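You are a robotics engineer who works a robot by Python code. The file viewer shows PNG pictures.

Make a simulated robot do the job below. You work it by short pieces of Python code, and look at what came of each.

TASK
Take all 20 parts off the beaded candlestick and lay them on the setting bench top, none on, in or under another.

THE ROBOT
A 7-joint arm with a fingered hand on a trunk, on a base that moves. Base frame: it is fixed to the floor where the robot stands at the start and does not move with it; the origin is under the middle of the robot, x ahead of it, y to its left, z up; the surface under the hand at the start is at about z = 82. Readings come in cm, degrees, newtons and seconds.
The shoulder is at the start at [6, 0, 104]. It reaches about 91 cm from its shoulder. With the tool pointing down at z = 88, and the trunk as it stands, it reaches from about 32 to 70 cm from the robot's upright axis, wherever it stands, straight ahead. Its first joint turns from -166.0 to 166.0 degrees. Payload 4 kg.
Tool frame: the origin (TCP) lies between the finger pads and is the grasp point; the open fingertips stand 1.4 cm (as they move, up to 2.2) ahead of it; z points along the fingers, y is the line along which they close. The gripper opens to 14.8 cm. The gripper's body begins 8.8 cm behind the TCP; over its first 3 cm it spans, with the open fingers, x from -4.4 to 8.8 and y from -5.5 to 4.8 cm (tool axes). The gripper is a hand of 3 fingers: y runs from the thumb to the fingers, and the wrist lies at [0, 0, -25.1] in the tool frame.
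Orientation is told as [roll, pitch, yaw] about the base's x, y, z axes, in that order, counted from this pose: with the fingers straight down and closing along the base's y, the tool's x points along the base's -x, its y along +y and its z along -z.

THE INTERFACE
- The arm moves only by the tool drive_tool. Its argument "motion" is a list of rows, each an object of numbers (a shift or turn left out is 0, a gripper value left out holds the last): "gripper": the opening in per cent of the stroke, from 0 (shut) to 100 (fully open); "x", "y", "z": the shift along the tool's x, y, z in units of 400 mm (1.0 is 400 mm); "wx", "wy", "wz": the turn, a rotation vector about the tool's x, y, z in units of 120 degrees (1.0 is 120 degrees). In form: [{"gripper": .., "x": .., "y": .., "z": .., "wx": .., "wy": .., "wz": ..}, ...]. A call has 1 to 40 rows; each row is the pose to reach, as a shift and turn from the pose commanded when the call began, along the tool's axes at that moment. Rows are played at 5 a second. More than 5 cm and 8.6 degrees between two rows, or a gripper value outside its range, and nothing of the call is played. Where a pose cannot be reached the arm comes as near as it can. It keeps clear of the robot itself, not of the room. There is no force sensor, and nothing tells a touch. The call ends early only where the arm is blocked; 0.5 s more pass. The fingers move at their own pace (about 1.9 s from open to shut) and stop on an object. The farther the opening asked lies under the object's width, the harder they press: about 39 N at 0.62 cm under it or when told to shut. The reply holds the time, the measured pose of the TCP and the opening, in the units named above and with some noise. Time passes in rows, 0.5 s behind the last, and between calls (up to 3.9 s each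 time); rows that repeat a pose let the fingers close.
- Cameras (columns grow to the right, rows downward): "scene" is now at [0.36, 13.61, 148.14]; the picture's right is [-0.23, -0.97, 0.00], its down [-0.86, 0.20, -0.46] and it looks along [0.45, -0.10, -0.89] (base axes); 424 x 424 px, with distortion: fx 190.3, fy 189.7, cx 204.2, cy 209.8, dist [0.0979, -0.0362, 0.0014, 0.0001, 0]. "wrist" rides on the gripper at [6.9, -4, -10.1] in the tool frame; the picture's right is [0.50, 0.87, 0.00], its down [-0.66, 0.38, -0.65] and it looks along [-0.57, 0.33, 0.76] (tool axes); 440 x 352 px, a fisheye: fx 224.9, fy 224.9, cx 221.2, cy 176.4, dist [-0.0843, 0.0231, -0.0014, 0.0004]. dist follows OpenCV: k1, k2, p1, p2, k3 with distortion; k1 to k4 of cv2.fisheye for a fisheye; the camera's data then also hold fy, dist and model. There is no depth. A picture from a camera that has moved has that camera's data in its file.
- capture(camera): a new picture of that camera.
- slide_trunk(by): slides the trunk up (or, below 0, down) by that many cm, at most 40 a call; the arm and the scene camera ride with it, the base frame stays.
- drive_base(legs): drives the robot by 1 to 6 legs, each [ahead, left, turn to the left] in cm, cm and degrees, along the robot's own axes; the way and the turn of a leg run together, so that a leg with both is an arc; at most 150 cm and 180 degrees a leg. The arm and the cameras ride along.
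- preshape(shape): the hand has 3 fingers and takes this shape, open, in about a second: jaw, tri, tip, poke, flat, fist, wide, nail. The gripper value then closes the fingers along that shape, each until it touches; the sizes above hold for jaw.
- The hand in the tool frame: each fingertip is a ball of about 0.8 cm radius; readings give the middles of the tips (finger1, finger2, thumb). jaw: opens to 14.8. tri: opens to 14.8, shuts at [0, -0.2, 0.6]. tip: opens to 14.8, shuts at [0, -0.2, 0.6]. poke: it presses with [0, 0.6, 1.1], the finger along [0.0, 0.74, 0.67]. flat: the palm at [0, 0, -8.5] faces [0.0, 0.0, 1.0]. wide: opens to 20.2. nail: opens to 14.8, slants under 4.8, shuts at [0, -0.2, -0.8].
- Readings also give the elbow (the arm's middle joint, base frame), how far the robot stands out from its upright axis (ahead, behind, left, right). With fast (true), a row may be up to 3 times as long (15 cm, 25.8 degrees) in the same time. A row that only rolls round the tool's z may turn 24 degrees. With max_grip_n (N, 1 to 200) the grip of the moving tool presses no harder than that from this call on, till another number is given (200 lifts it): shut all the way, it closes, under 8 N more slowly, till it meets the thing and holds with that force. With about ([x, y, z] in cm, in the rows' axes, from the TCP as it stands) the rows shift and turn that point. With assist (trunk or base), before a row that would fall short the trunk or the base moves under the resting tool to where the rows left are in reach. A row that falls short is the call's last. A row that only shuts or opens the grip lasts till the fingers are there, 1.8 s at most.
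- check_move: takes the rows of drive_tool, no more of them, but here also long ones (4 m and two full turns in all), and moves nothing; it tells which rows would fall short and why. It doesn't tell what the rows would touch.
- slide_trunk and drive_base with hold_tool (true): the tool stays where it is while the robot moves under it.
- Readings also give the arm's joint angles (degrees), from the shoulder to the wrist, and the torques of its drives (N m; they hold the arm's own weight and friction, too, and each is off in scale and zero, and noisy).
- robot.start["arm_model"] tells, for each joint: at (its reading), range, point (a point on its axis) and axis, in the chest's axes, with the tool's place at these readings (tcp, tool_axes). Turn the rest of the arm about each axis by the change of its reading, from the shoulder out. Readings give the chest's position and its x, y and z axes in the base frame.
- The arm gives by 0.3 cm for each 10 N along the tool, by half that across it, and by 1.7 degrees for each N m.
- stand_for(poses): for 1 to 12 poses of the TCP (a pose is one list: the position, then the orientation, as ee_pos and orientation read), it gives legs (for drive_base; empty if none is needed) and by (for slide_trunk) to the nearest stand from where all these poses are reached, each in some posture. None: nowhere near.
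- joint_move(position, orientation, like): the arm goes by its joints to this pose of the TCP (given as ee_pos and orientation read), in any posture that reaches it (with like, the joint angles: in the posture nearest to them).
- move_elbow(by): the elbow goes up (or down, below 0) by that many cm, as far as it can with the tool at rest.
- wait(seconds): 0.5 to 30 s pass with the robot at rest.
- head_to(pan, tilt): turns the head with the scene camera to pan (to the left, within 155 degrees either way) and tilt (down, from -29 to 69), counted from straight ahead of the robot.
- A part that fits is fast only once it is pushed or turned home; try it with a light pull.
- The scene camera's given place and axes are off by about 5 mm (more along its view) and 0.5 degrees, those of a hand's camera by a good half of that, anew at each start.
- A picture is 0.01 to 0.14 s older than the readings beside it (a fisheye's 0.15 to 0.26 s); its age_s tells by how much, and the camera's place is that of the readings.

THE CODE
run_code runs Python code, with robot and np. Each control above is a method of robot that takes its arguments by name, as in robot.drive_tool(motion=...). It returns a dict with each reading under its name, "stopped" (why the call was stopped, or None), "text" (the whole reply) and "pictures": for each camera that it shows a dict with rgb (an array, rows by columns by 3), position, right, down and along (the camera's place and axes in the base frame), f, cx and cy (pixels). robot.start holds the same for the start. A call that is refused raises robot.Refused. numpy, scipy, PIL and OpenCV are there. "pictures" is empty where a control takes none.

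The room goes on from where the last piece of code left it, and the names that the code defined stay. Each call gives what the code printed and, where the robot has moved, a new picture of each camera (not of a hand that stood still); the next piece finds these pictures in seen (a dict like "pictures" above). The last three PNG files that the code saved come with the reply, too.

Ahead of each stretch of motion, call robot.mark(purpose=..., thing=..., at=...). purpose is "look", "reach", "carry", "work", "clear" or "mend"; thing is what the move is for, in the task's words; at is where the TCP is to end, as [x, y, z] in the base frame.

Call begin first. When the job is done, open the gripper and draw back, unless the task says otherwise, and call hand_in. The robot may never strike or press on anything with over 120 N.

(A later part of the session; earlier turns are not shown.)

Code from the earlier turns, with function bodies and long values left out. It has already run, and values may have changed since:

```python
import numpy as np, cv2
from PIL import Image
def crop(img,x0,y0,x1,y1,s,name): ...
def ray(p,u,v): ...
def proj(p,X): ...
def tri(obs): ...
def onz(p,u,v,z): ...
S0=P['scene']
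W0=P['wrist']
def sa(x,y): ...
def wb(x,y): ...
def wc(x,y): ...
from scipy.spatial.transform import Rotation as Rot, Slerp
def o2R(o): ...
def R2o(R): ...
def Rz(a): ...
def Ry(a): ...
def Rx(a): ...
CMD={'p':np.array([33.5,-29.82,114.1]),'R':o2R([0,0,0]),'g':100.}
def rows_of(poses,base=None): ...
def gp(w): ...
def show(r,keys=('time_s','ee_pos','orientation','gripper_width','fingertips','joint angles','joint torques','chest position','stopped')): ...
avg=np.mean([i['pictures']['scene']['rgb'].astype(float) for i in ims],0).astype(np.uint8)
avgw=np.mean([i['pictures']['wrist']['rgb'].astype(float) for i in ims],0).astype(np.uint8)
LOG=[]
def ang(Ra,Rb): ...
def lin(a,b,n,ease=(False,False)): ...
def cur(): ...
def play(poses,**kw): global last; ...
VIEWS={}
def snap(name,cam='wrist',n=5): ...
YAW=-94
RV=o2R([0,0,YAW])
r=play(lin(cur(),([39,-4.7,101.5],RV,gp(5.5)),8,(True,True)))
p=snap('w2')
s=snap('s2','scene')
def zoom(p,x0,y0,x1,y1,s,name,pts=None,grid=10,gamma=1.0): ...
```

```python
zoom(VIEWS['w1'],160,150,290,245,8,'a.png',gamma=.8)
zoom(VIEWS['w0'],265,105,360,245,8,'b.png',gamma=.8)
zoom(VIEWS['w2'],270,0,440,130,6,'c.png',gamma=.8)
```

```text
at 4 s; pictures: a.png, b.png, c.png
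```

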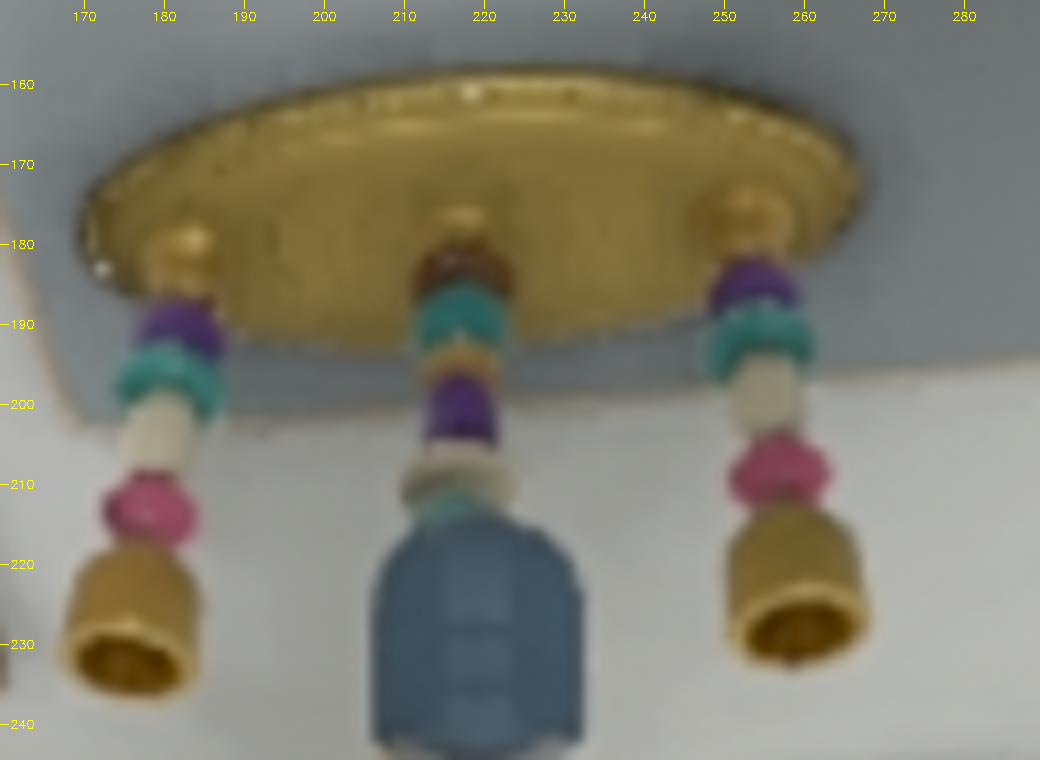

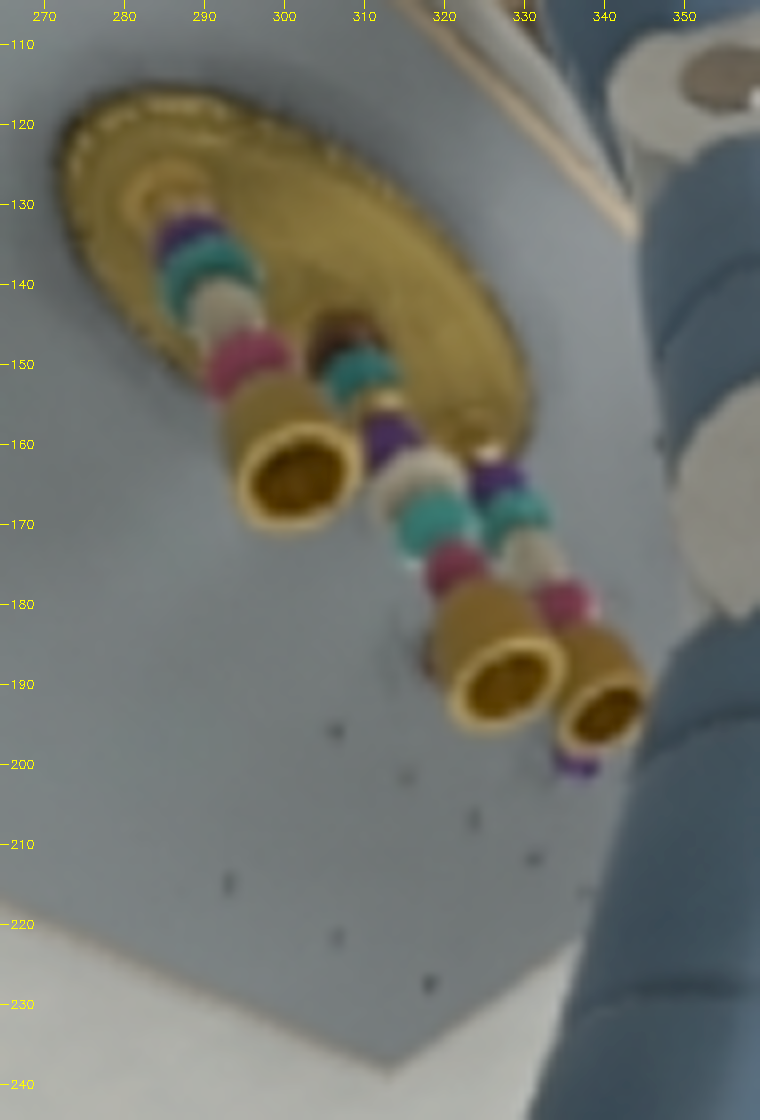

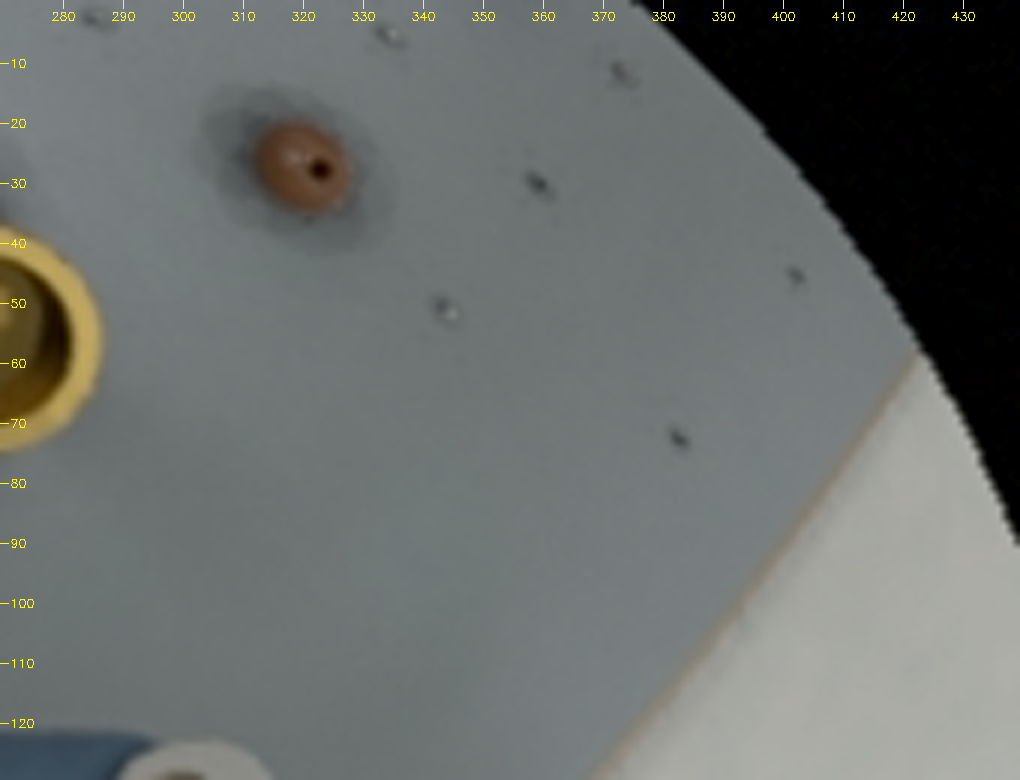

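```python
from scipy.optimize import least_squares
def zp(x0,y0,s): return lambda X,Y:(x0+(X+.5)/s-.5,y0+(Y+.5)/s-.5)
a2=zp(150,10,6);c2=zp(225,150,8);b1=zp(230,50,6);a1=zp(160,150,8);b0=zp(265,105,8);c0=zp(160,135,10);d2=zp(270,0,6);sb=zp(195,155,14);sA=zp(125,100,5)
OBS=[('w2','nL',a2(700,278)),('w2','nM',a2(408.5,793)),('w2','nR',a2(197.5,1026)),
('w2','fL',c2(670,692)),('w2','fM',c2(430,988)),('w2','fR',c2(205,998)),
('w1','nR',b1(246,421)),('w1','nL',b1(859,426)),('w1','fR',a1(130,662)),('w1','fL',a1(800,627)),
('w0','nR',b0(299,478)),('w0','nM',b0(507,684)),('w0','nL',b0(603,714)),
('w0','fR',c0(156,604)),('w0','fM',c0(458,845)),('w0','fL',c0(745,858)),
('s0','nL',sb(233,292)),('s0','nM',sb(513,196)),('s0','nR',sb(758,224)),('s0','fL',sA(569,174)),('s0','fM',sA(662,133)),('s0','fR',sA(736,153)),
('w0','pA',b0(336,732)),('w2','pA',d2(443,308)),('s0','pA',sA(319,377)),('w1','pA',b1(848,551)),
('w0','pB',b0(229,884)),('w2','pB',d2(679,438)),('s0','pB',sA(277,312)),
('w0','pC',b0(407,777)),('w2','pC',d2(538,184)),('s0','pC',sA(265,385)),('w1','pC',b1(936,548)),
('w0','pD',b0(337,937)),('w2','pD',d2(796,275)),('s0','pD',sA(197,321)),
('w0','cFL',b0(388,1070)),('s0','cFL',sA(62,287)),('w1','cFR',a1(78,428)),('s0','cFR',sA(722,215)),('w0','cFR',wb(110,368)[1:]),
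]
def fix(p,c):
    A=np.stack([p['right'],p['down'],p['along']],1); U,_,Vt=np.linalg.svd(A); A=U@Vt
    q=dict(p); q['position']=p['position']+A@c[:3]; B=A@Rot.from_rotvec(c[3:6],degrees=True).as_matrix()
    q['right'],q['down'],q['along']=B[:,0],B[:,1],B[:,2]; return q
def circ(c,r,n=48):
    t=np.linspace(0,2*np.pi,n,endpoint=False); return np.array(c)+np.stack([r*np.cos(t),r*np.sin(t),0*t],1)
def BA(OBS,extra=None,verbose=True):
    names=sorted({o[1] for o in OBS}); vs=sorted({o[0] for o in OBS if o[0][0]=='w'})
    X0=[tri([(VIEWS[v],*uv) for v,n,uv in OBS if n==m])[0] for m in names]
    def res(x,det=False):
        cw,cs=x[:6],x[6:12]; X=x[12:12+3*len(names)].reshape(-1,3); dv=x[12+3*len(names):].reshape(-1,6); out=[];D=[]
        cam={v:(fix(VIEWS[v],cw+dv[vs.index(v)]) if v[0]=='w' else fix(VIEWS[v],cs)) for v in {o[0] for o in OBS}}
        for v,n,uv in OBS:
            Xn=X[names.index(n)]
            if n in('nL','nM','nR','fL','fM','fR'):
                q=proj(cam[v],circ(Xn,1.4)); q=(q.max(0)+q.min(0))/2
            else: q=proj(cam[v],Xn)[0]
            e=q-uv; out+=list(e/(.35 if n[0] in 'nf' else .6)); D.append((v,n,e.round(2)))
        out+=list(cw/np.array([.2,.2,.3,.25,.25,.25]))+list(cs/np.array([.35,.35,.6,.4,.4,.4]))+list((dv/np.array([.04,.04,.04,.06,.06,.06])).ravel())
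        if extra: out+=list(extra(cw))
        return D if det else np.array(out)
    x0=np.r_[np.zeros(12),np.ravel(X0),np.zeros(6*len(vs))]
    s=least_squares(res,x0,loss='soft_l1',f_scale=2)
    C=np.linalg.inv(s.jac.T@s.jac); sd=np.sqrt(np.diag(C))
    if verbose:
        print('cw',s.x[:6].round(2),sd[:6].round(2),'cs',s.x[6:12].round(2),'cost',s.cost)
        for i,n in enumerate(names): print(n,s.x[12+3*i:15+3*i].round(2),sd[12+3*i:15+3*i].round(2))
        print([d for d in res(s.x,True) if np.abs(d[2]).max()>.7])
    return s.x[:6],s.x[6:12],{n:s.x[12+3*i:15+3*i] for i,n in enumerate(names)}
CW,CS,PT=BA(OBS)
# fingertips overlay
def tips_world(rd):
    R=o2R(rd['orientation']); return np.array(rd['ee_pos'])+np.array(rd['fingertips'])@R.T
def sphere_outline(p,c,r,n=60):
    d=np.array(c)-p['position'];L=np.linalg.norm(d);d/=L
    a=np.cross(d,[0.3,0.5,.8]);a/=np.linalg.norm(a);b=np.cross(d,a);t=np.linspace(0,2*np.pi,n)
    return proj(p,np.array(c)-d*r*r/L+r*np.sqrt(1-r*r/L/L)*(np.outer(np.cos(t),a)+np.outer(np.sin(t),b)))
v=VIEWS['w2'];q=fix(v,CW);pts=[]
for c in tips_world(v['read']):
    pts+=[(*u,(255,0,0)) for u in sphere_outline(v,c,.8)]+[(*u,(0,255,0)) for u in sphere_outline(q,c,.8)]
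zoom(v,130,100,310,240,6,'a.png',pts,gamma=.8)
```

```text
cw [ 0.09  0.06  0.27 -0.19  0.14 -0.12] [0.1  0.17 0.23 0.14 0.17 0.19] cs [-0.04 -0.09 -0.32  0.58  0.2  -0.08] cost 98.44958652976305
cFL [66.69 28.64 83.31] [0.47 0.46 0.59]
cFR [ 62.15 -32.02  83.35] [0.34 0.19 0.46]
fL [ 56.39 -13.3   96.49] [0.1  0.08 0.29]
fM [ 55.95 -19.83  99.01] [0.09 0.09 0.28]
fR [ 55.5  -26.3   96.44] [0.1  0.1  0.28]
nL [39.69  1.78 96.32] [0.1  0.12 0.29]
nM [39.17 -4.68 98.85] [0.09 0.1  0.28]
nR [ 38.7  -11.18  96.44] [0.08 0.08 0.27]
pA [51.21  8.29 84.21] [0.28 0.2  0.54]
pB [59.62 10.69 83.56] [0.32 0.23 0.49]
pC [51.66 12.86 83.96] [0.29 0.26 0.55]
pD [60.12 17.65 83.53] [0.36 0.31 0.53]
[('w0', 'pA', array([1.39, 0.52])), ('w1', 'pA', array([-14.11,  -0.14])), ('w0', 'pC', array([1.18, 0.34])), ('w1', 'pC', array([-12.8 ,   0.04]))]
at 4 s; pictures: a.png
```

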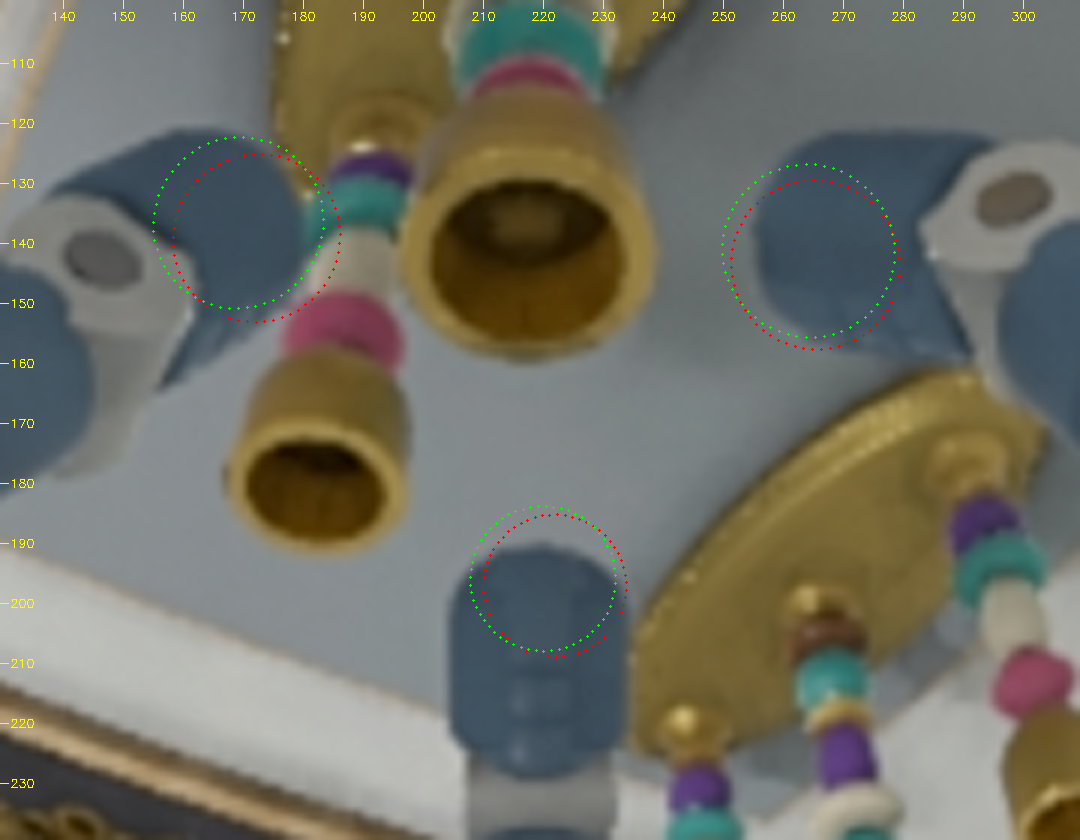

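```python
OBS=[o for o in OBS if not(o[0]=='w1' and o[1][0]=='p')]
CW,CS,PT=BA(OBS)
p=snap('w2b'); print(p['position'],p['age_s'],np.abs(p['rgb'].astype(float)-VIEWS['w2']['rgb']).mean())
def ov(v,cw):
    q=fix(v,cw);pts=[]
    for c in tips_world(v['read']): pts+=[(*u,(0,255,0)) for u in sphere_outline(q,c,.8)]
    return pts
zoom(p,130,100,310,240,6,'a.png',ov(p,CW),gamma=.8)
v=VIEWS['w1'];zoom(v,70,80,370,260,4,'b.png',ov(v,CW),gamma=.8)
v=VIEWS['w0'];zoom(v,60,70,390,270,4,'c.png',ov(v,CW),gamma=.8)
```

```text
cw [ 0.08  0.05  0.29 -0.17  0.21 -0.04] [0.1  0.17 0.23 0.14 0.17 0.18] cs [-0.02 -0.14 -0.35  0.54  0.15 -0.05] cost 10.478385831739878
cFL [66.74 28.7  83.27] [0.47 0.46 0.59]
cFR [ 62.2  -31.99  83.23] [0.34 0.19 0.47]
fL [ 56.38 -13.29  96.48] [0.1  0.08 0.29]
fM [ 55.95 -19.83  98.98] [0.09 0.09 0.28]
fR [ 55.5  -26.29  96.4 ] [0.1  0.1  0.28]
nL [39.69  1.79 96.37] [0.1  0.12 0.29]
nM [39.18 -4.67 98.84] [0.09 0.1  0.28]
nR [ 38.71 -11.15  96.43] [0.08 0.08 0.27]
pA [51.56  8.35 83.64] [0.22 0.2  0.48]
pB [59.65 10.69 83.56] [0.32 0.23 0.49]
pC [52.01 12.98 83.44] [0.25 0.25 0.51]
pD [60.17 17.66 83.52] [0.36 0.31 0.52]
[]
[ 35.61   2.71 111.65] 0.197 3.6496621039944905
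at 4 s; pictures: a.png, b.png, c.png
```

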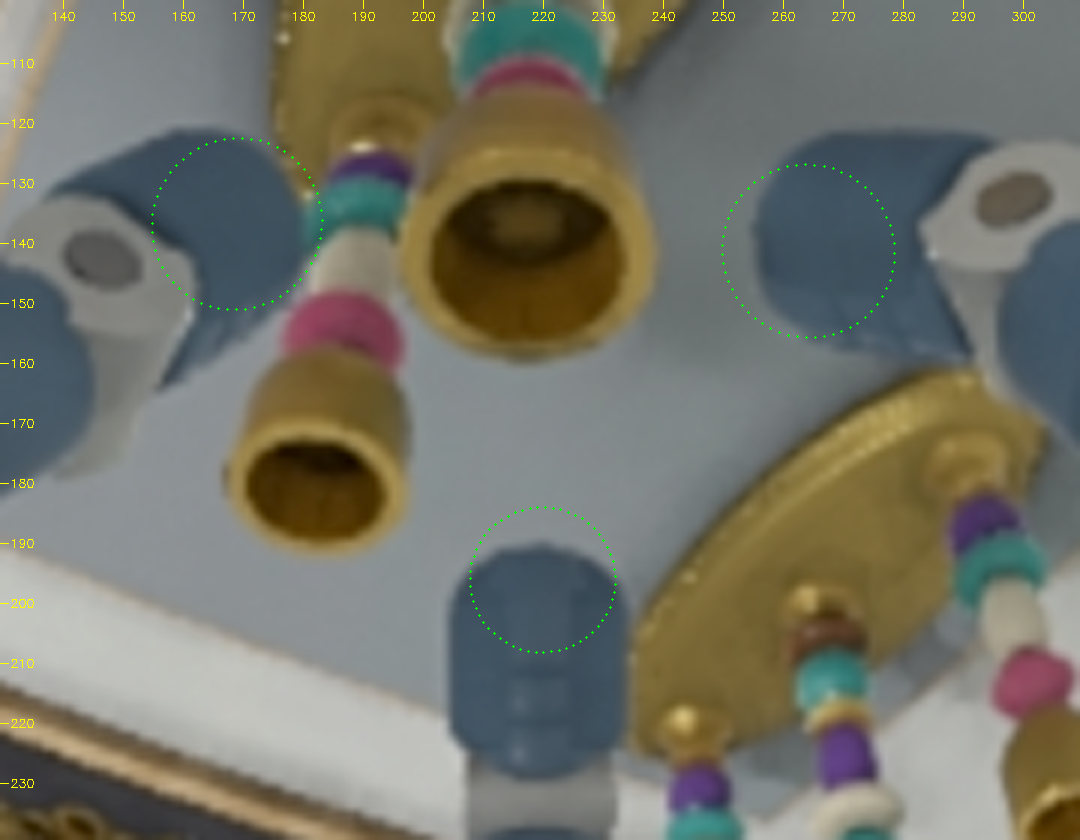

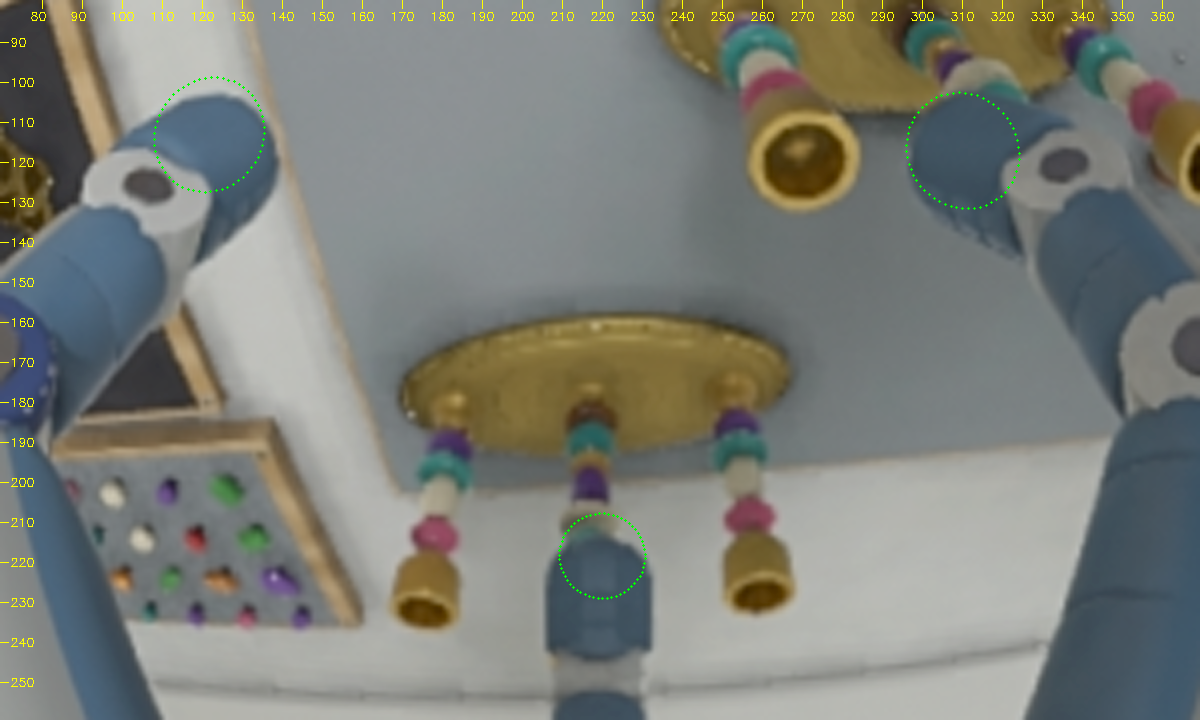

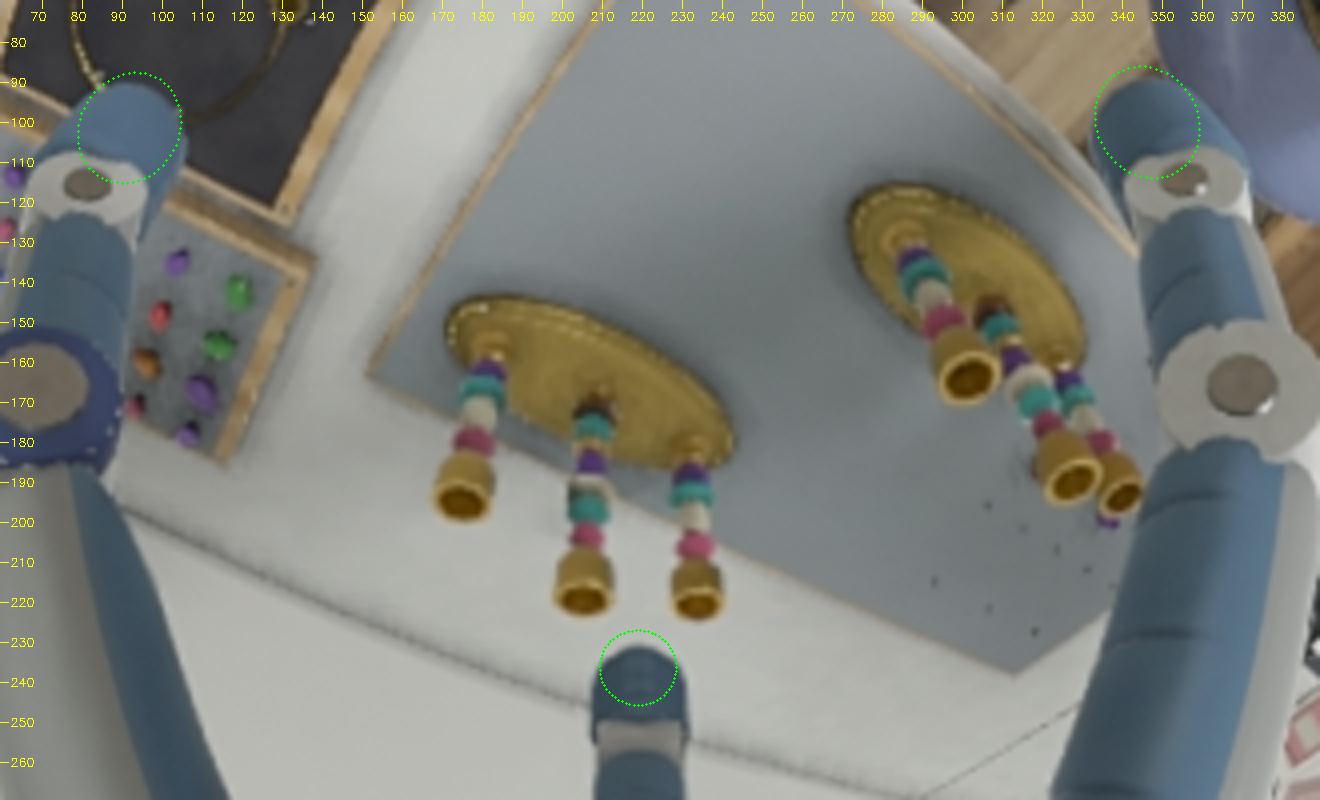

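```python
def onaxis(q,uv,xy):
    o,d=ray(q,*uv); t=((np.array(xy[:2])-o[:2])@d[:2])/(d[:2]@d[:2]); X=o+t*d
    return X[2],t,np.linalg.norm(X[:2]-xy[:2])
def meas(view,f,xy,items):
    q=fix(VIEWS[view],CW)
    for n,(X,Y),w in items:
        z,t,off=onaxis(q,f(X,Y),xy)
        d1=ray(q,*f(X-w/2,Y))[1];d2_=ray(q,*f(X+w/2,Y))[1]
        print(f'{n:8s} z {z:.2f} dia {np.arccos(d1@d2_)*t:.2f} off {off:.2f}')
print('far M');meas('w2',c2,PT['fM'],[('rim',(430,988),150),('pink',(403,822),87),('teal',(392,745),103),('white',(385,687),124),('purple',(369,607),81),('gold',(360,560),89),('teal',(349,508),98),('brown',(340,455),114),('boss',(330,405),90)])
print('far L');meas('w2',c2,PT['fL'],[('rim',(670,692),160),('pink',(620,512),114),('white',(591,423),88),('teal',(572,360),126),('purple',(553,303),97),('gold',(540,250),70),('boss',(530,215),110)])
print('far R');meas('w2',c2,PT['fR'],[('rim',(205,998),127),('pink',(191,847),92),('white',(184,773),74),('teal',(179,712),103),('purple',(174,657),84),('gold',(170,605),60),('boss',(165,572),90)])
print('near R');meas('w2',a2,PT['nR'],[('rim',(197.5,1026),181),('pink',(223,882),123),('white',(232,808),88),('teal',(240,760),115),('purple',(248,725),84)])
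print('near M');meas('w2',a2,PT['nM'],[('rim',(408.5,793),257),('teal',(410,605),155),('white',(410,575),174),('teal',(412,482),125),('brown',(412,452),135)])
# finger joints in the tool frame
def toolcam(v):
    q=fix(v,CW);R=o2R(v['read']['orientation']);A=np.stack([v['right'],v['down'],v['along']],1)
    An=np.array([[0.5,0.866,0],[-0.655,0.378,-0.655],[-0.567,0.327,0.756]]).T
    p=dict(v);p['position']=np.array([6.9,-3.98,-10.1]);p['right'],p['down'],p['along']=An.T
    return fix(p,CW)
TC=toolcam(VIEWS['w2']);print(TC['position'])
def fj(uv,az,side):
    o,d=ray(TC,*uv);e=np.array([np.cos(np.radians(az)),np.sin(np.radians(az)),0]);n=np.array([-e[1],e[0],0]);n*=np.sign(n@o)
    X=o+d*(side-n@o)/(n@d);return round(X@e,2),round(X[2],2)
for nm,uv,az in [('f1 pip',(347,167),30),('f1 dip',(298.5,133),30),('th pip',(86,167),270),('th dip',(146.5,143),270),('open f1 pip',(370,165.5),30),('open f1 dip',(355.5,114),30),('f1 base',(333,312),30)]:
    print(nm,fj(uv,az,.95))
print('tip edge',fj((256,138),30,0),fj((181,137),270,0))
```

```text
far M
rim      z 99.00 dia 2.72 off 0.02
pink     z 95.41 dia 1.66 off 0.06
teal     z 93.65 dia 2.02 off 0.03
white    z 92.28 dia 2.48 off 0.02
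purple   z 90.27 dia 1.67 off 0.02
gold     z 89.03 dia 1.87 off 0.03
teal     z 87.61 dia 2.11 off 0.07
brown    z 86.10 dia 2.52 off 0.05
boss     z 84.60 dia 2.04 off 0.05
far L
rim      z 96.56 dia 2.75 off 0.01
pink     z 92.67 dia 2.09 off 0.02
white    z 90.51 dia 1.68 off 0.01
teal     z 88.89 dia 2.48 off 0.01
purple   z 87.32 dia 1.96 off 0.00
gold     z 85.82 dia 1.46 off 0.10
boss     z 84.77 dia 2.33 off 0.14
far R
rim      z 96.44 dia 2.65 off 0.03
pink     z 92.67 dia 2.01 off 0.07
white    z 90.71 dia 1.66 off 0.08
teal     z 89.03 dia 2.37 off 0.08
purple   z 87.45 dia 1.97 off 0.08
gold     z 85.91 dia 1.44 off 0.06
boss     z 84.89 dia 2.19 off 0.11
near R
rim      z 96.40 dia 2.78 off 0.01
pink     z 92.69 dia 2.15 off 0.04
white    z 90.35 dia 1.66 off 0.15
teal     z 88.60 dia 2.29 off 0.19
purple   z 87.17 dia 1.75 off 0.19
near M
rim      z 98.77 dia 2.85 off 0.01
teal     z 93.60 dia 2.23 off 0.03
white    z 92.45 dia 2.64 off 0.04
teal     z 87.88 dia 2.28 off 0.04
brown    z 85.95 dia 2.64 off 0.05
[ 6.74037838 -3.79485374 -9.91125357]
f1 pip (np.float64(5.62), np.float64(-4.71))
f1 dip (np.float64(4.6), np.float64(-1.71))
th pip (np.float64(5.77), np.float64(-4.8))
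th dip (np.float64(4.09), np.float64(-2.16))
open f1 pip (np.float64(6.42), np.float64(-5.1))
open f1 dip (np.float64(7.48), np.float64(-2.1))
f1 base (np.float64(3.76), np.float64(-9.09))
tip edge (np.float64(2.42), np.float64(0.89)) (np.float64(2.49), np.float64(0.94))
at 4 s; pictures: none, as the robot has not moved
```

```python
POST={'L':np.array([39.68,1.80]),'M':np.array([39.18,-4.67]),'R':np.array([38.70,-11.15])}
GC=np.array([0,-0.15,0.45])   # middle of the three tips in the tool frame
def tcp_for(c,R): return np.array(c,float)-R@GC
tgt=tcp_for([*POST['M'],97.6],RV);print(tgt)
r=play(lin(cur(),(tgt-np.array([.1,.12,0]),RV,30),4,(True,True)),max_grip_n=6)
show(r)
p=snap('w3')
q=fix(p,CW)
pts=ov(p,CW)+[(*u,(255,0,0)) for u in proj(q,circ(PT['nM'],1.4))]+[(*u,(255,0,0)) for u in proj(q,circ(PT['nL'],1.4))]+[(*u,(255,0,0)) for u in proj(q,circ(PT['nR'],1.4))]
zoom(p,130,20,320,250,5,'a.png',pts,gamma=.8)
```

```text
[39.32963461 -4.68046347 98.05      ]
t 5.2 pos [39.35, -4.76, 98.0] err [ 0.12  0.04 -0.05] ori [0.1, 0.1, -94.0] aerr 0.14 w 4.35 stopped None
time_s: 5.2 | ee_pos: [39.35, -4.76, 98.0] | orientation: [0.1, 0.1, -94.0] | gripper_width: 4.35 | fingertips: [[2.53, 1.47, 0.59], [-2.46, 1.42, 0.61], [-0.02, -3.06, 0.61]] | joint angles: [41.6, 1.8, 34.0, 121.5, -1.0, 57.0, -3.0] | joint torques: [0.17, -7.24, -0.29, -5.6, 0.12, -0.06, 0.0] | chest position: [0.13, -0.05, 104.03] | stopped: None
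at 5 s; pictures: scene, wrist, a.png
```

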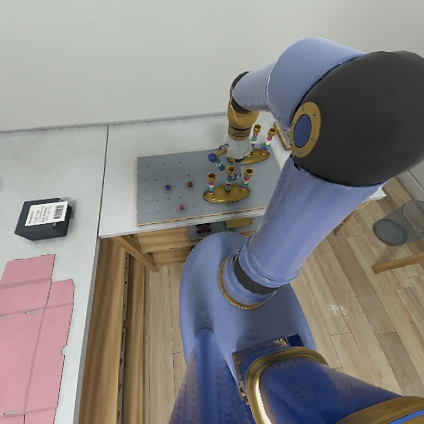

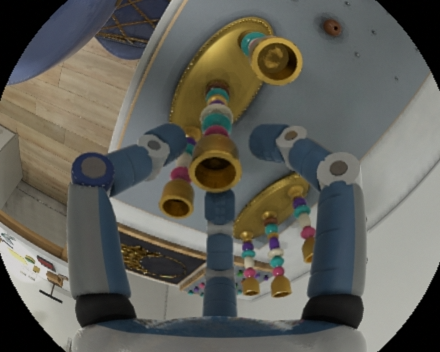

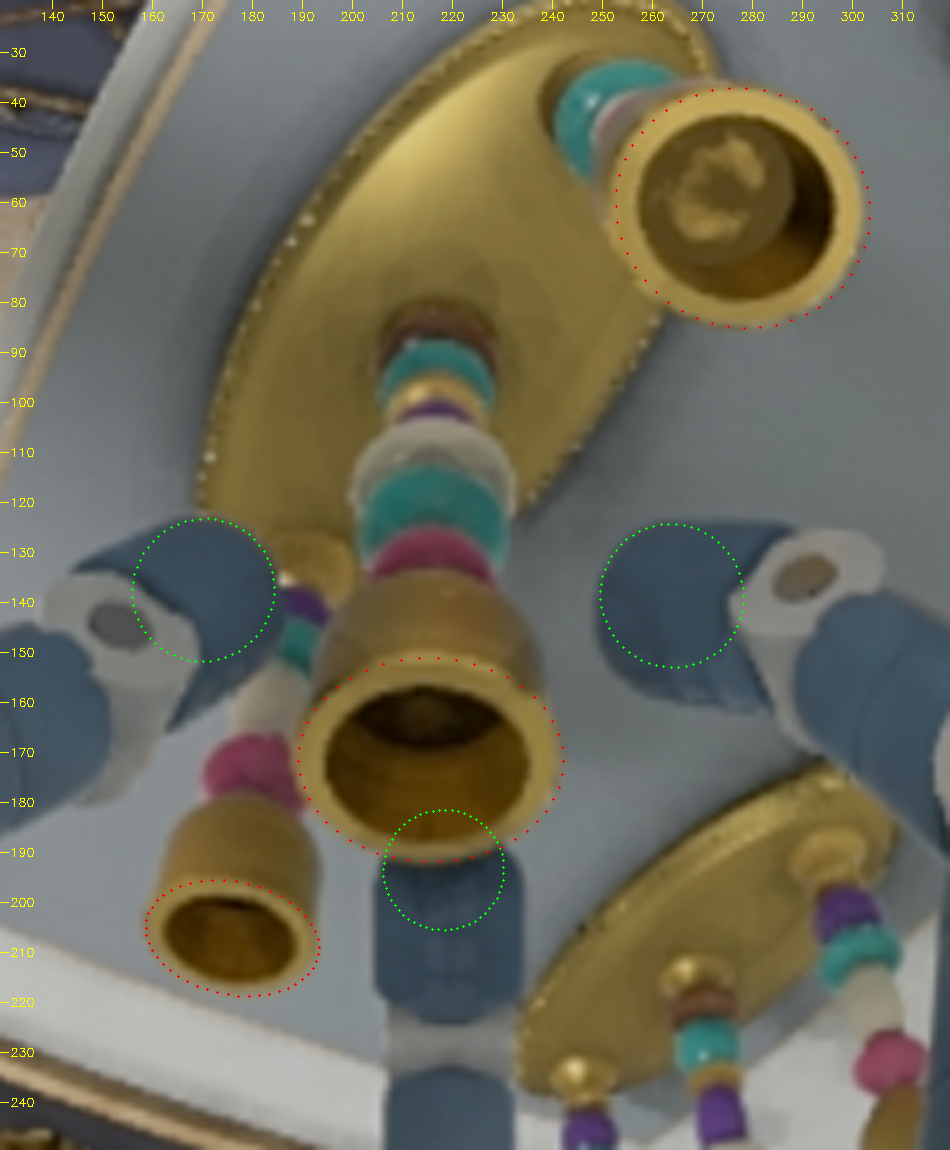

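```python
p0=CMD['p']+np.array([0,.06,0])
r=play([(CMD['p'].copy(),RV,0)],max_grip_n=6)
show(r)
p=snap('w4')
robot.mark(purpose='carry',thing='middle candle cup',at=[36,40,84])
r=play(lin(cur(),(CMD['p']+[0,0,1.2],RV,0),2,(True,False)))
show(r)
p5=snap('w5')
a=zoom(p,150,20,310,230,4,None,gamma=.8);b=zoom(p5,150,20,310,230,4,None,gamma=.8)
Image.fromarray(np.hstack([a,b])).save('a.png')
```

```text
t 6.7 pos [39.36, -4.78, 97.97] err [ 0.13  0.02 -0.08] ori [0.2, 0.1, -94.0] aerr 0.22 w 2.67 stopped None
time_s: 6.7 | ee_pos: [39.36, -4.78, 97.97] | orientation: [0.2, 0.1, -94.0] | gripper_width: 2.67 | fingertips: [[1.63, 0.91, 0.48], [-1.55, 0.85, 0.66], [-0.04, -2.28, 0.56]] | joint angles: [41.6, 1.8, 34.0, 121.5, -1.0, 56.9, -3.0] | joint torques: [-0.29, -7.01, 0.15, -5.48, 0.09, 0.02, 0.07] | chest position: [0.14, -0.06, 104.03] | stopped: None
t 7.8 pos [39.49, -4.9, 99.12] err [ 0.26 -0.1  -0.13] ori [0.2, 0.1, -93.9] aerr 0.24 w 2.52 stopped None
time_s: 7.8 | ee_pos: [39.49, -4.9, 99.12] | orientation: [0.2, 0.1, -93.9] | gripper_width: 2.52 | fingertips: [[1.75, 0.93, 0.62], [-1.39, 0.81, 0.51], [-0.04, -2.28, 0.56]] | joint angles: [41.7, 0.9, 33.7, 120.2, -0.5, 59.0, -3.9] | joint torques: [0.27, -8.86, -0.47, -7.46, 0.05, -0.07, 0.06] | chest position: [0.15, -0.05, 104.02] | stopped: None
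at 8 s; pictures: scene, wrist, a.png
```

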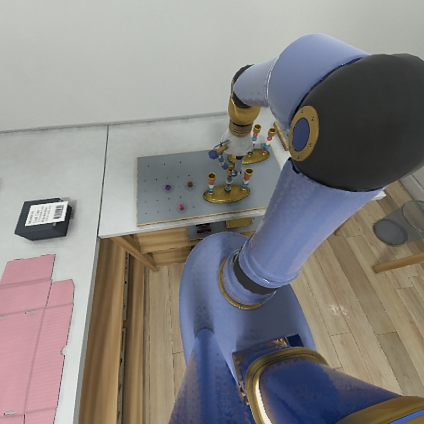

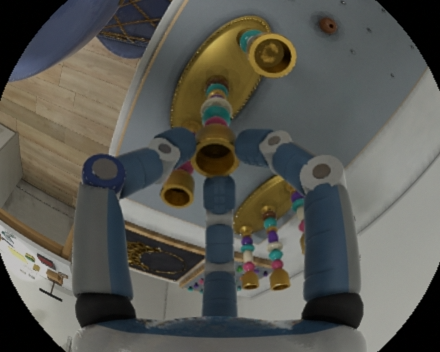

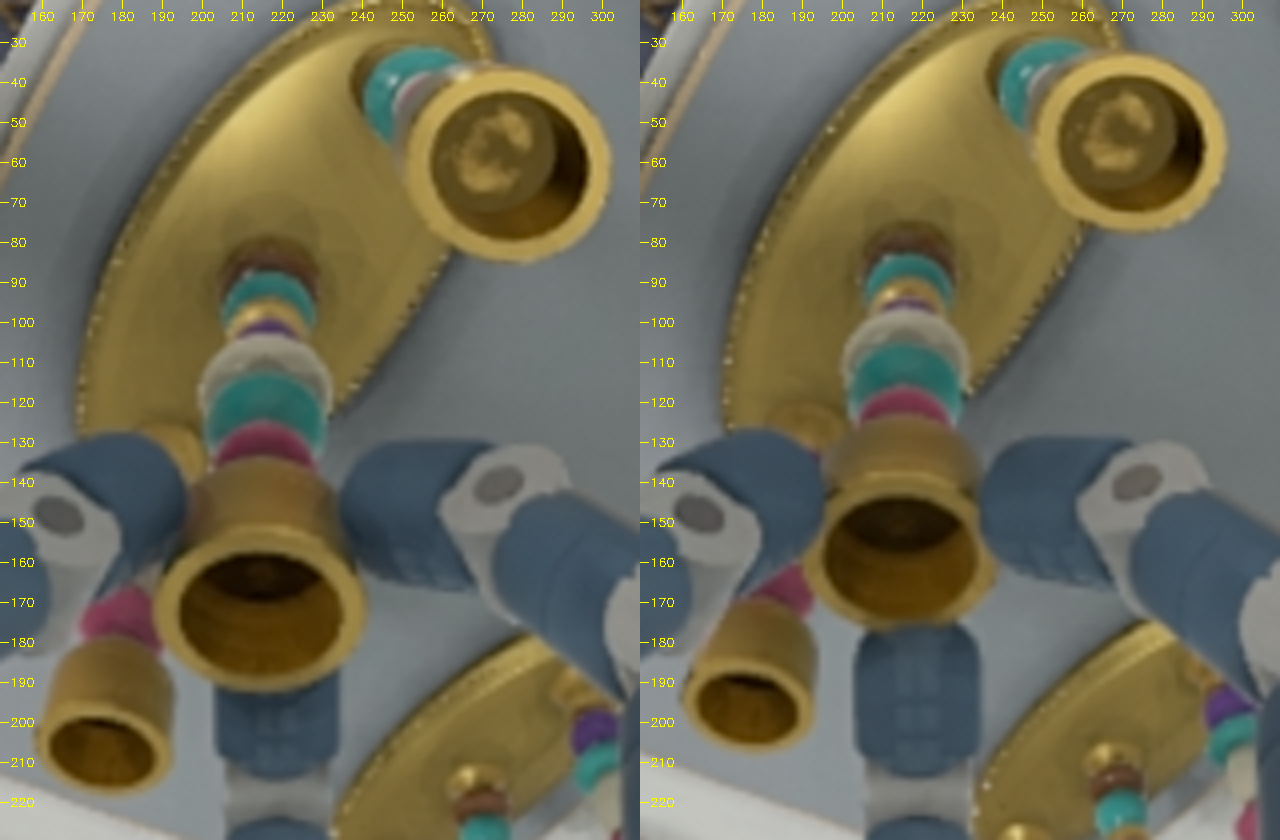

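```python
outs=[]
for nm in('w4','w5'):
    p=VIEWS[nm];q=fix(p,CW)
    pts=[]
    for k in('nM','nL','nR','fM','fR'): pts+=[(*u,(255,0,0)) for u in proj(q,circ(PT[k],1.38))]
    for z,rr in[(93.6,1.08),(92.35,1.28),(87.75,1.1),(86.05,1.28)]: pts+=[(*u,(0,0,255)) for u in proj(q,circ([*POST['M'],z],rr,24))]
    outs.append(zoom(p,170,20,310,200,5,None,pts,gamma=.7))
Image.fromarray(np.hstack(outs)).save('a.png')
zoom(VIEWS['w4'],245,30,310,92,14,'b.png',gamma=.7)
print(last['text'])
```

```text
time_s: 7.8
ee_pos: [39.49, -4.9, 99.12]
orientation: [0.2, 0.1, -93.9]
gripper_width: 2.52
shape: jaw
fingertips: [[1.75, 0.93, 0.62], [-1.39, 0.81, 0.51], [-0.04, -2.28, 0.56]]
joint angles: [41.7, 0.9, 33.7, 120.2, -0.5, 59.0, -3.9]
joint torques: [0.27, -8.86, -0.47, -7.46, 0.05, -0.07, 0.06]
elbow: [9.8, -0.89, 137.57]
joints allow a turn about the tool's z of: [170.0, -170.0]
trunk travel left (down, up): [-47.5, 11.5]
robot x, y, heading: [0.07, 0.14, -0.1]
stands out: [44.3, 28.5, 32.4, 26.1]
chest position: [0.15, -0.05, 104.02]
chest axes: [[1.0, 0.0, -0.0002], [0.0, 1.0, -0.0001], [0.0002, 0.0001, 1.0]]
head pan, tilt: [-13.1, 62.6]
at 8 s; pictures: a.png, b.png
```

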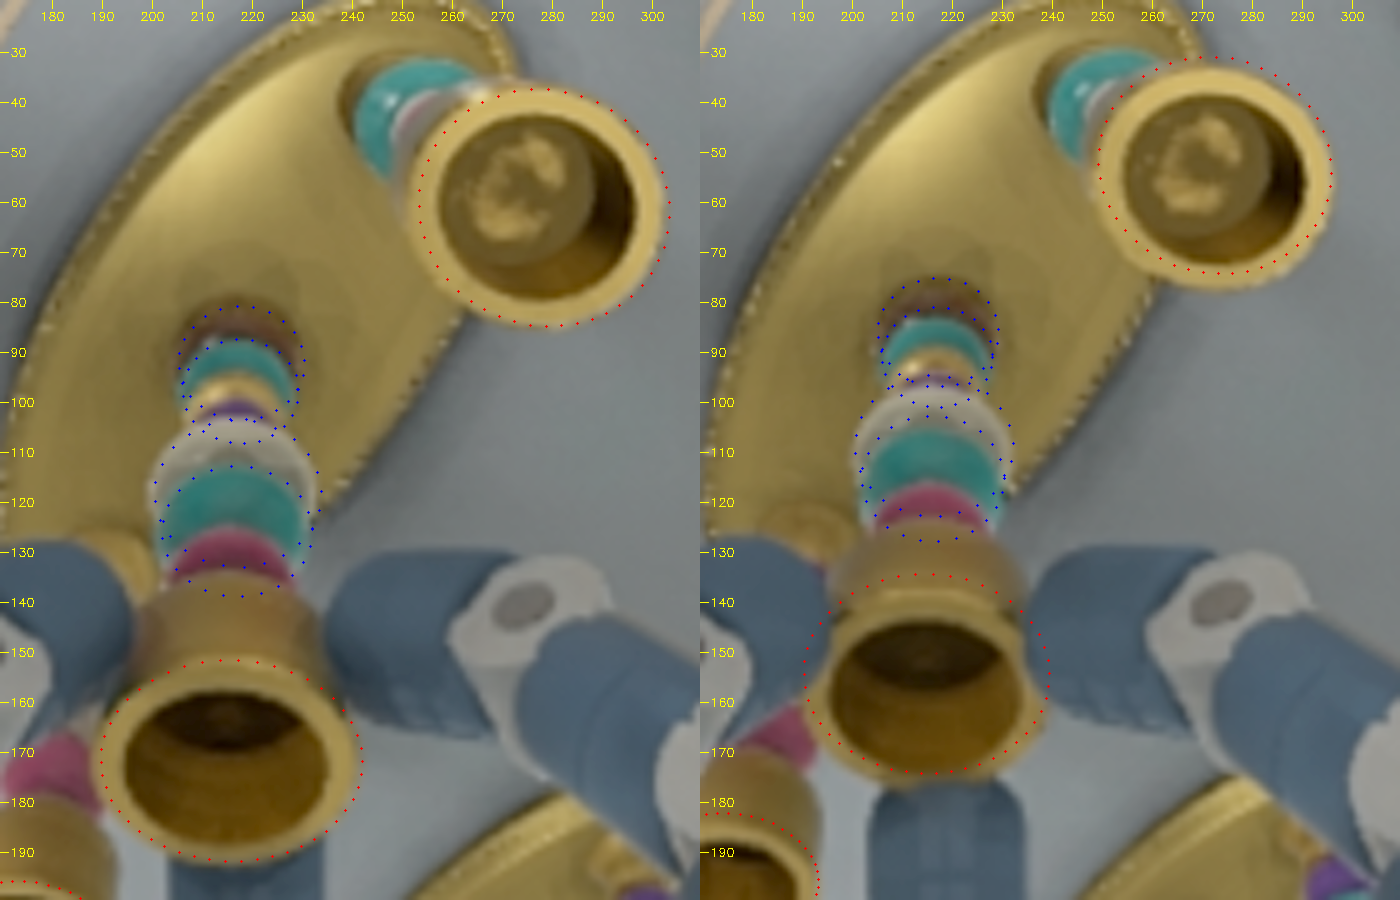

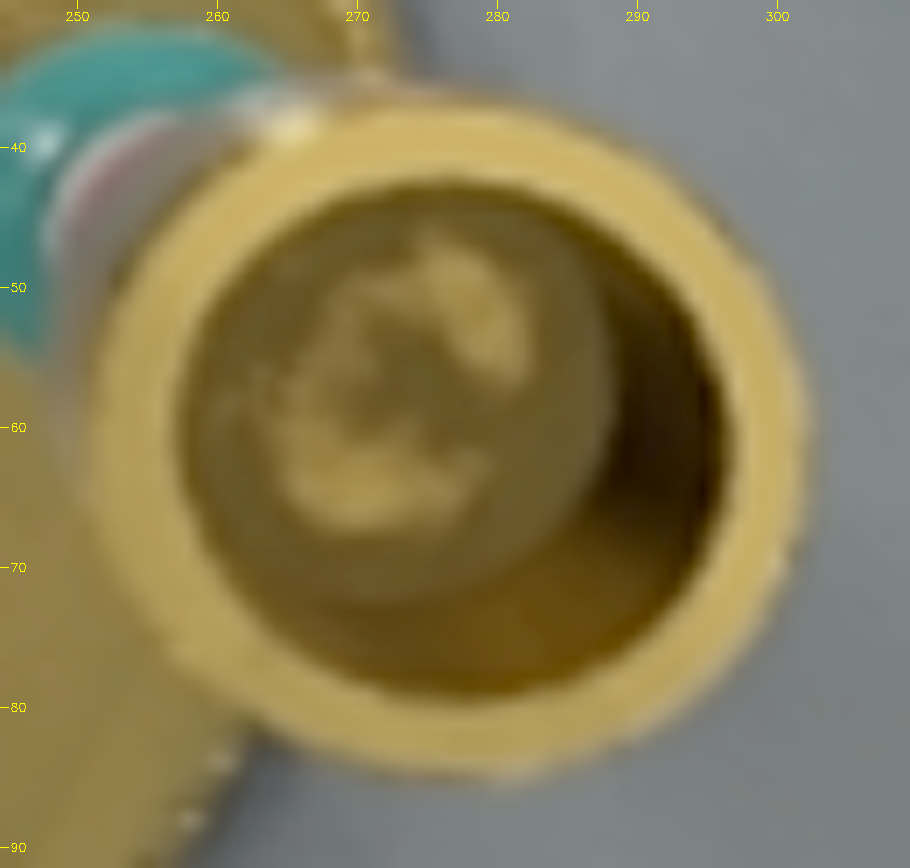

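```python
GC=np.array([0,-0.22,0.55])
POST['M']=np.array([39.15,-4.69])
tgt=tcp_for([*POST['M'],97.45],RV)-np.array([.12,.04,0])
robot.mark(purpose='mend',thing='middle candle cup',at=tgt.round(1).tolist())
r=play([(CMD['p'].copy(),RV,24)]+lin((CMD['p'].copy(),RV,24),(tgt,RV,24),2)+[(tgt,RV,24),(tgt,RV,0)],max_grip_n=18)
show(r)
p=snap('w6')
robot.mark(purpose='work',thing='middle candle cup',at=(tgt+[0,0,.9]).round(1).tolist())
r=play(lin(cur(),(tgt+[0,0,.9],RV,0),3))
show(r)
p5=snap('w7')
outs=[]
for nm in('w6','w7'):
    p=VIEWS[nm];q=fix(p,CW)
    pts=[]
    for k in('nM','nL','nR','fM','fR'): pts+=[(*u,(255,0,0)) for u in proj(q,circ(PT[k],1.38))]
    for z,rr in[(93.6,1.08),(92.35,1.28),(87.75,1.1),(86.05,1.28)]: pts+=[(*u,(0,0,255)) for u in proj(q,circ([*POST['M'],z],rr,24))]
    outs.append(zoom(p,170,20,310,210,5,None,pts,gamma=.7))
Image.fromarray(np.hstack(outs)).save('a.png')
```

```text
t 11.1 pos [39.36, -4.75, 97.87] err [ 0.11 -0.   -0.13] ori [0.2, 0.1, -94.0] aerr 0.22 w 2.52 stopped None
time_s: 11.1 | ee_pos: [39.36, -4.75, 97.87] | orientation: [0.2, 0.1, -94.0] | gripper_width: 2.52 | fingertips: [[1.66, 0.83, 0.6], [-1.39, 0.81, 0.51], [-0.04, -2.28, 0.56]] | joint angles: [41.3, 2.1, 33.7, 121.5, -1.2, 56.7, -3.0] | joint torques: [-0.26, -6.86, 0.06, -5.96, 0.08, -0.13, 0.07] | chest position: [0.14, -0.05, 104.03] | stopped: None
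t 12.2 pos [39.2, -4.66, 98.49] err [-0.05  0.09 -0.41] ori [0.2, 0.1, -94.0] aerr 0.22 w 2.45 stopped None
time_s: 12.2 | ee_pos: [39.2, -4.66, 98.49] | orientation: [0.2, 0.1, -94.0] | gripper_width: 2.45 | fingertips: [[1.45, 0.95, 0.59], [-1.39, 0.81, 0.51], [0.0, -2.17, 0.63]] | joint angles: [41.3, 1.0, 33.5, 121.2, -0.5, 57.8, -3.6] | joint torques: [0.05, -10.41, -0.04, -9.56, 0.0, 0.0, 0.11] | chest position: [0.18, -0.05, 104.02] | stopped: None
at 13 s; pictures: scene, wrist, a.png
```

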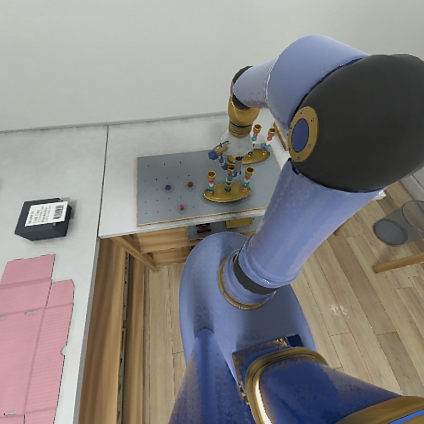

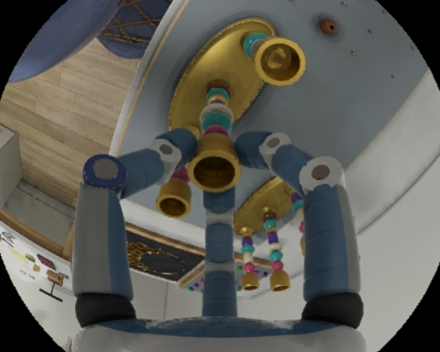

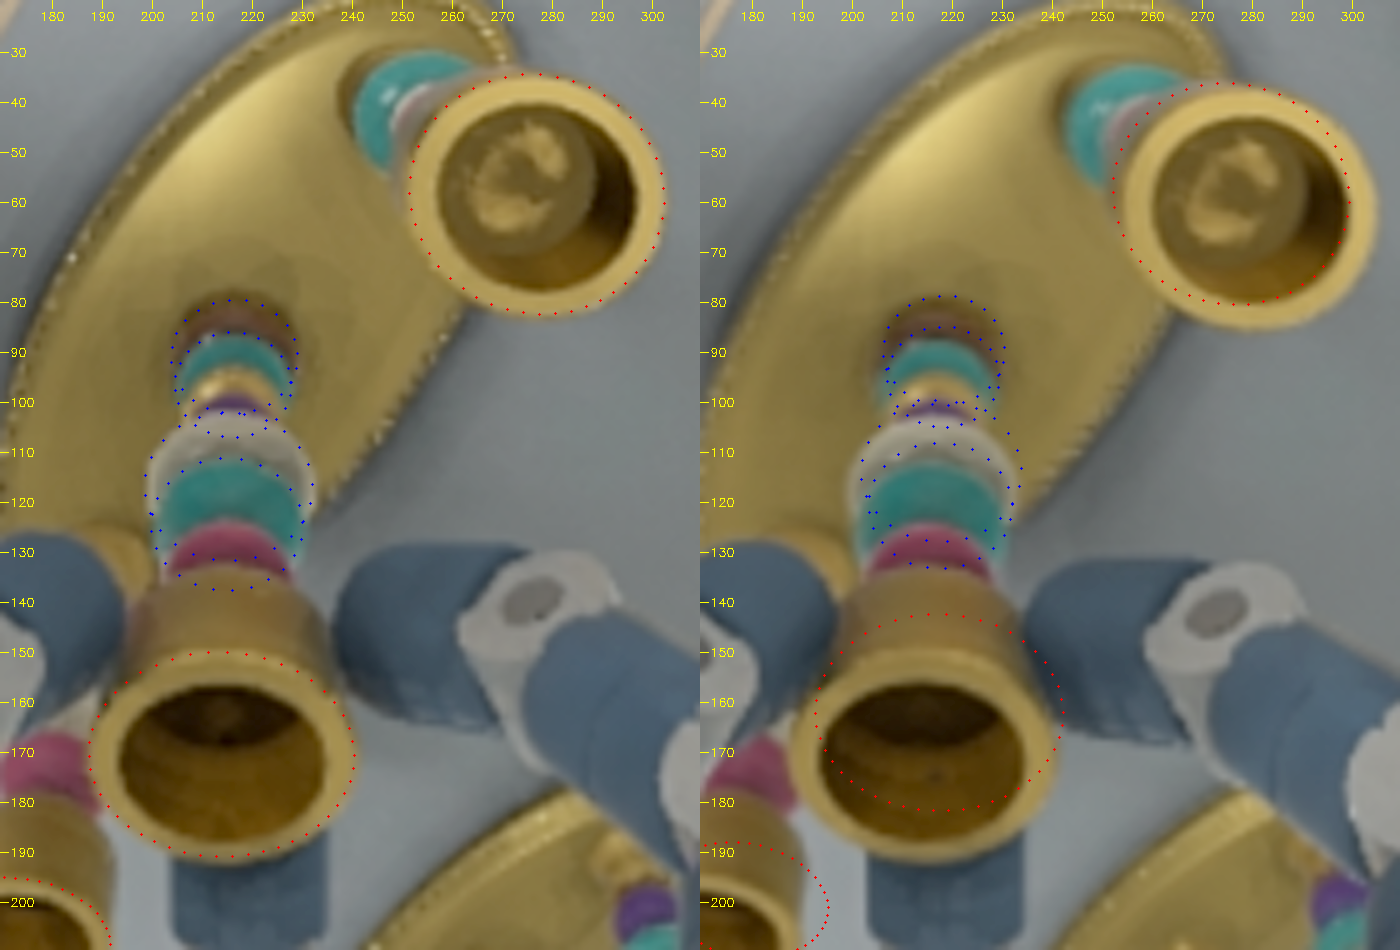

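```python
p8=snap('w8');print(p8['position'],VIEWS['w7']['position'],VIEWS['w6']['position'])
outs=[]
for nm in('w6','w8'):
    p=VIEWS[nm];q=fix(p,CW)
    pts=[]
    for k in('nM','nL','nR','fM','fR'): pts+=[(*u,(255,0,0)) for u in proj(q,circ(PT[k],1.38))]
    for k in('pA','pB','pC'): pts+=[(*u,(255,0,0)) for u in proj(q,PT[k])]
    outs.append(zoom(p,140,0,400,310,3,None,pts,gamma=.7))
Image.fromarray(np.hstack(outs)).save('a.png')
s=snap('s8','scene')
a=zoom(VIEWS['s0'],195,155,265,210,10,None);b=zoom(s,195,155,265,210,10,None)
Image.fromarray(np.hstack([a,b])).save('b.png')
```

```text
[ 35.77   2.44 109.14] [ 35.796   2.432 108.942] [ 36.     2.37 107.99]
at 14 s; pictures: a.png, b.png
```

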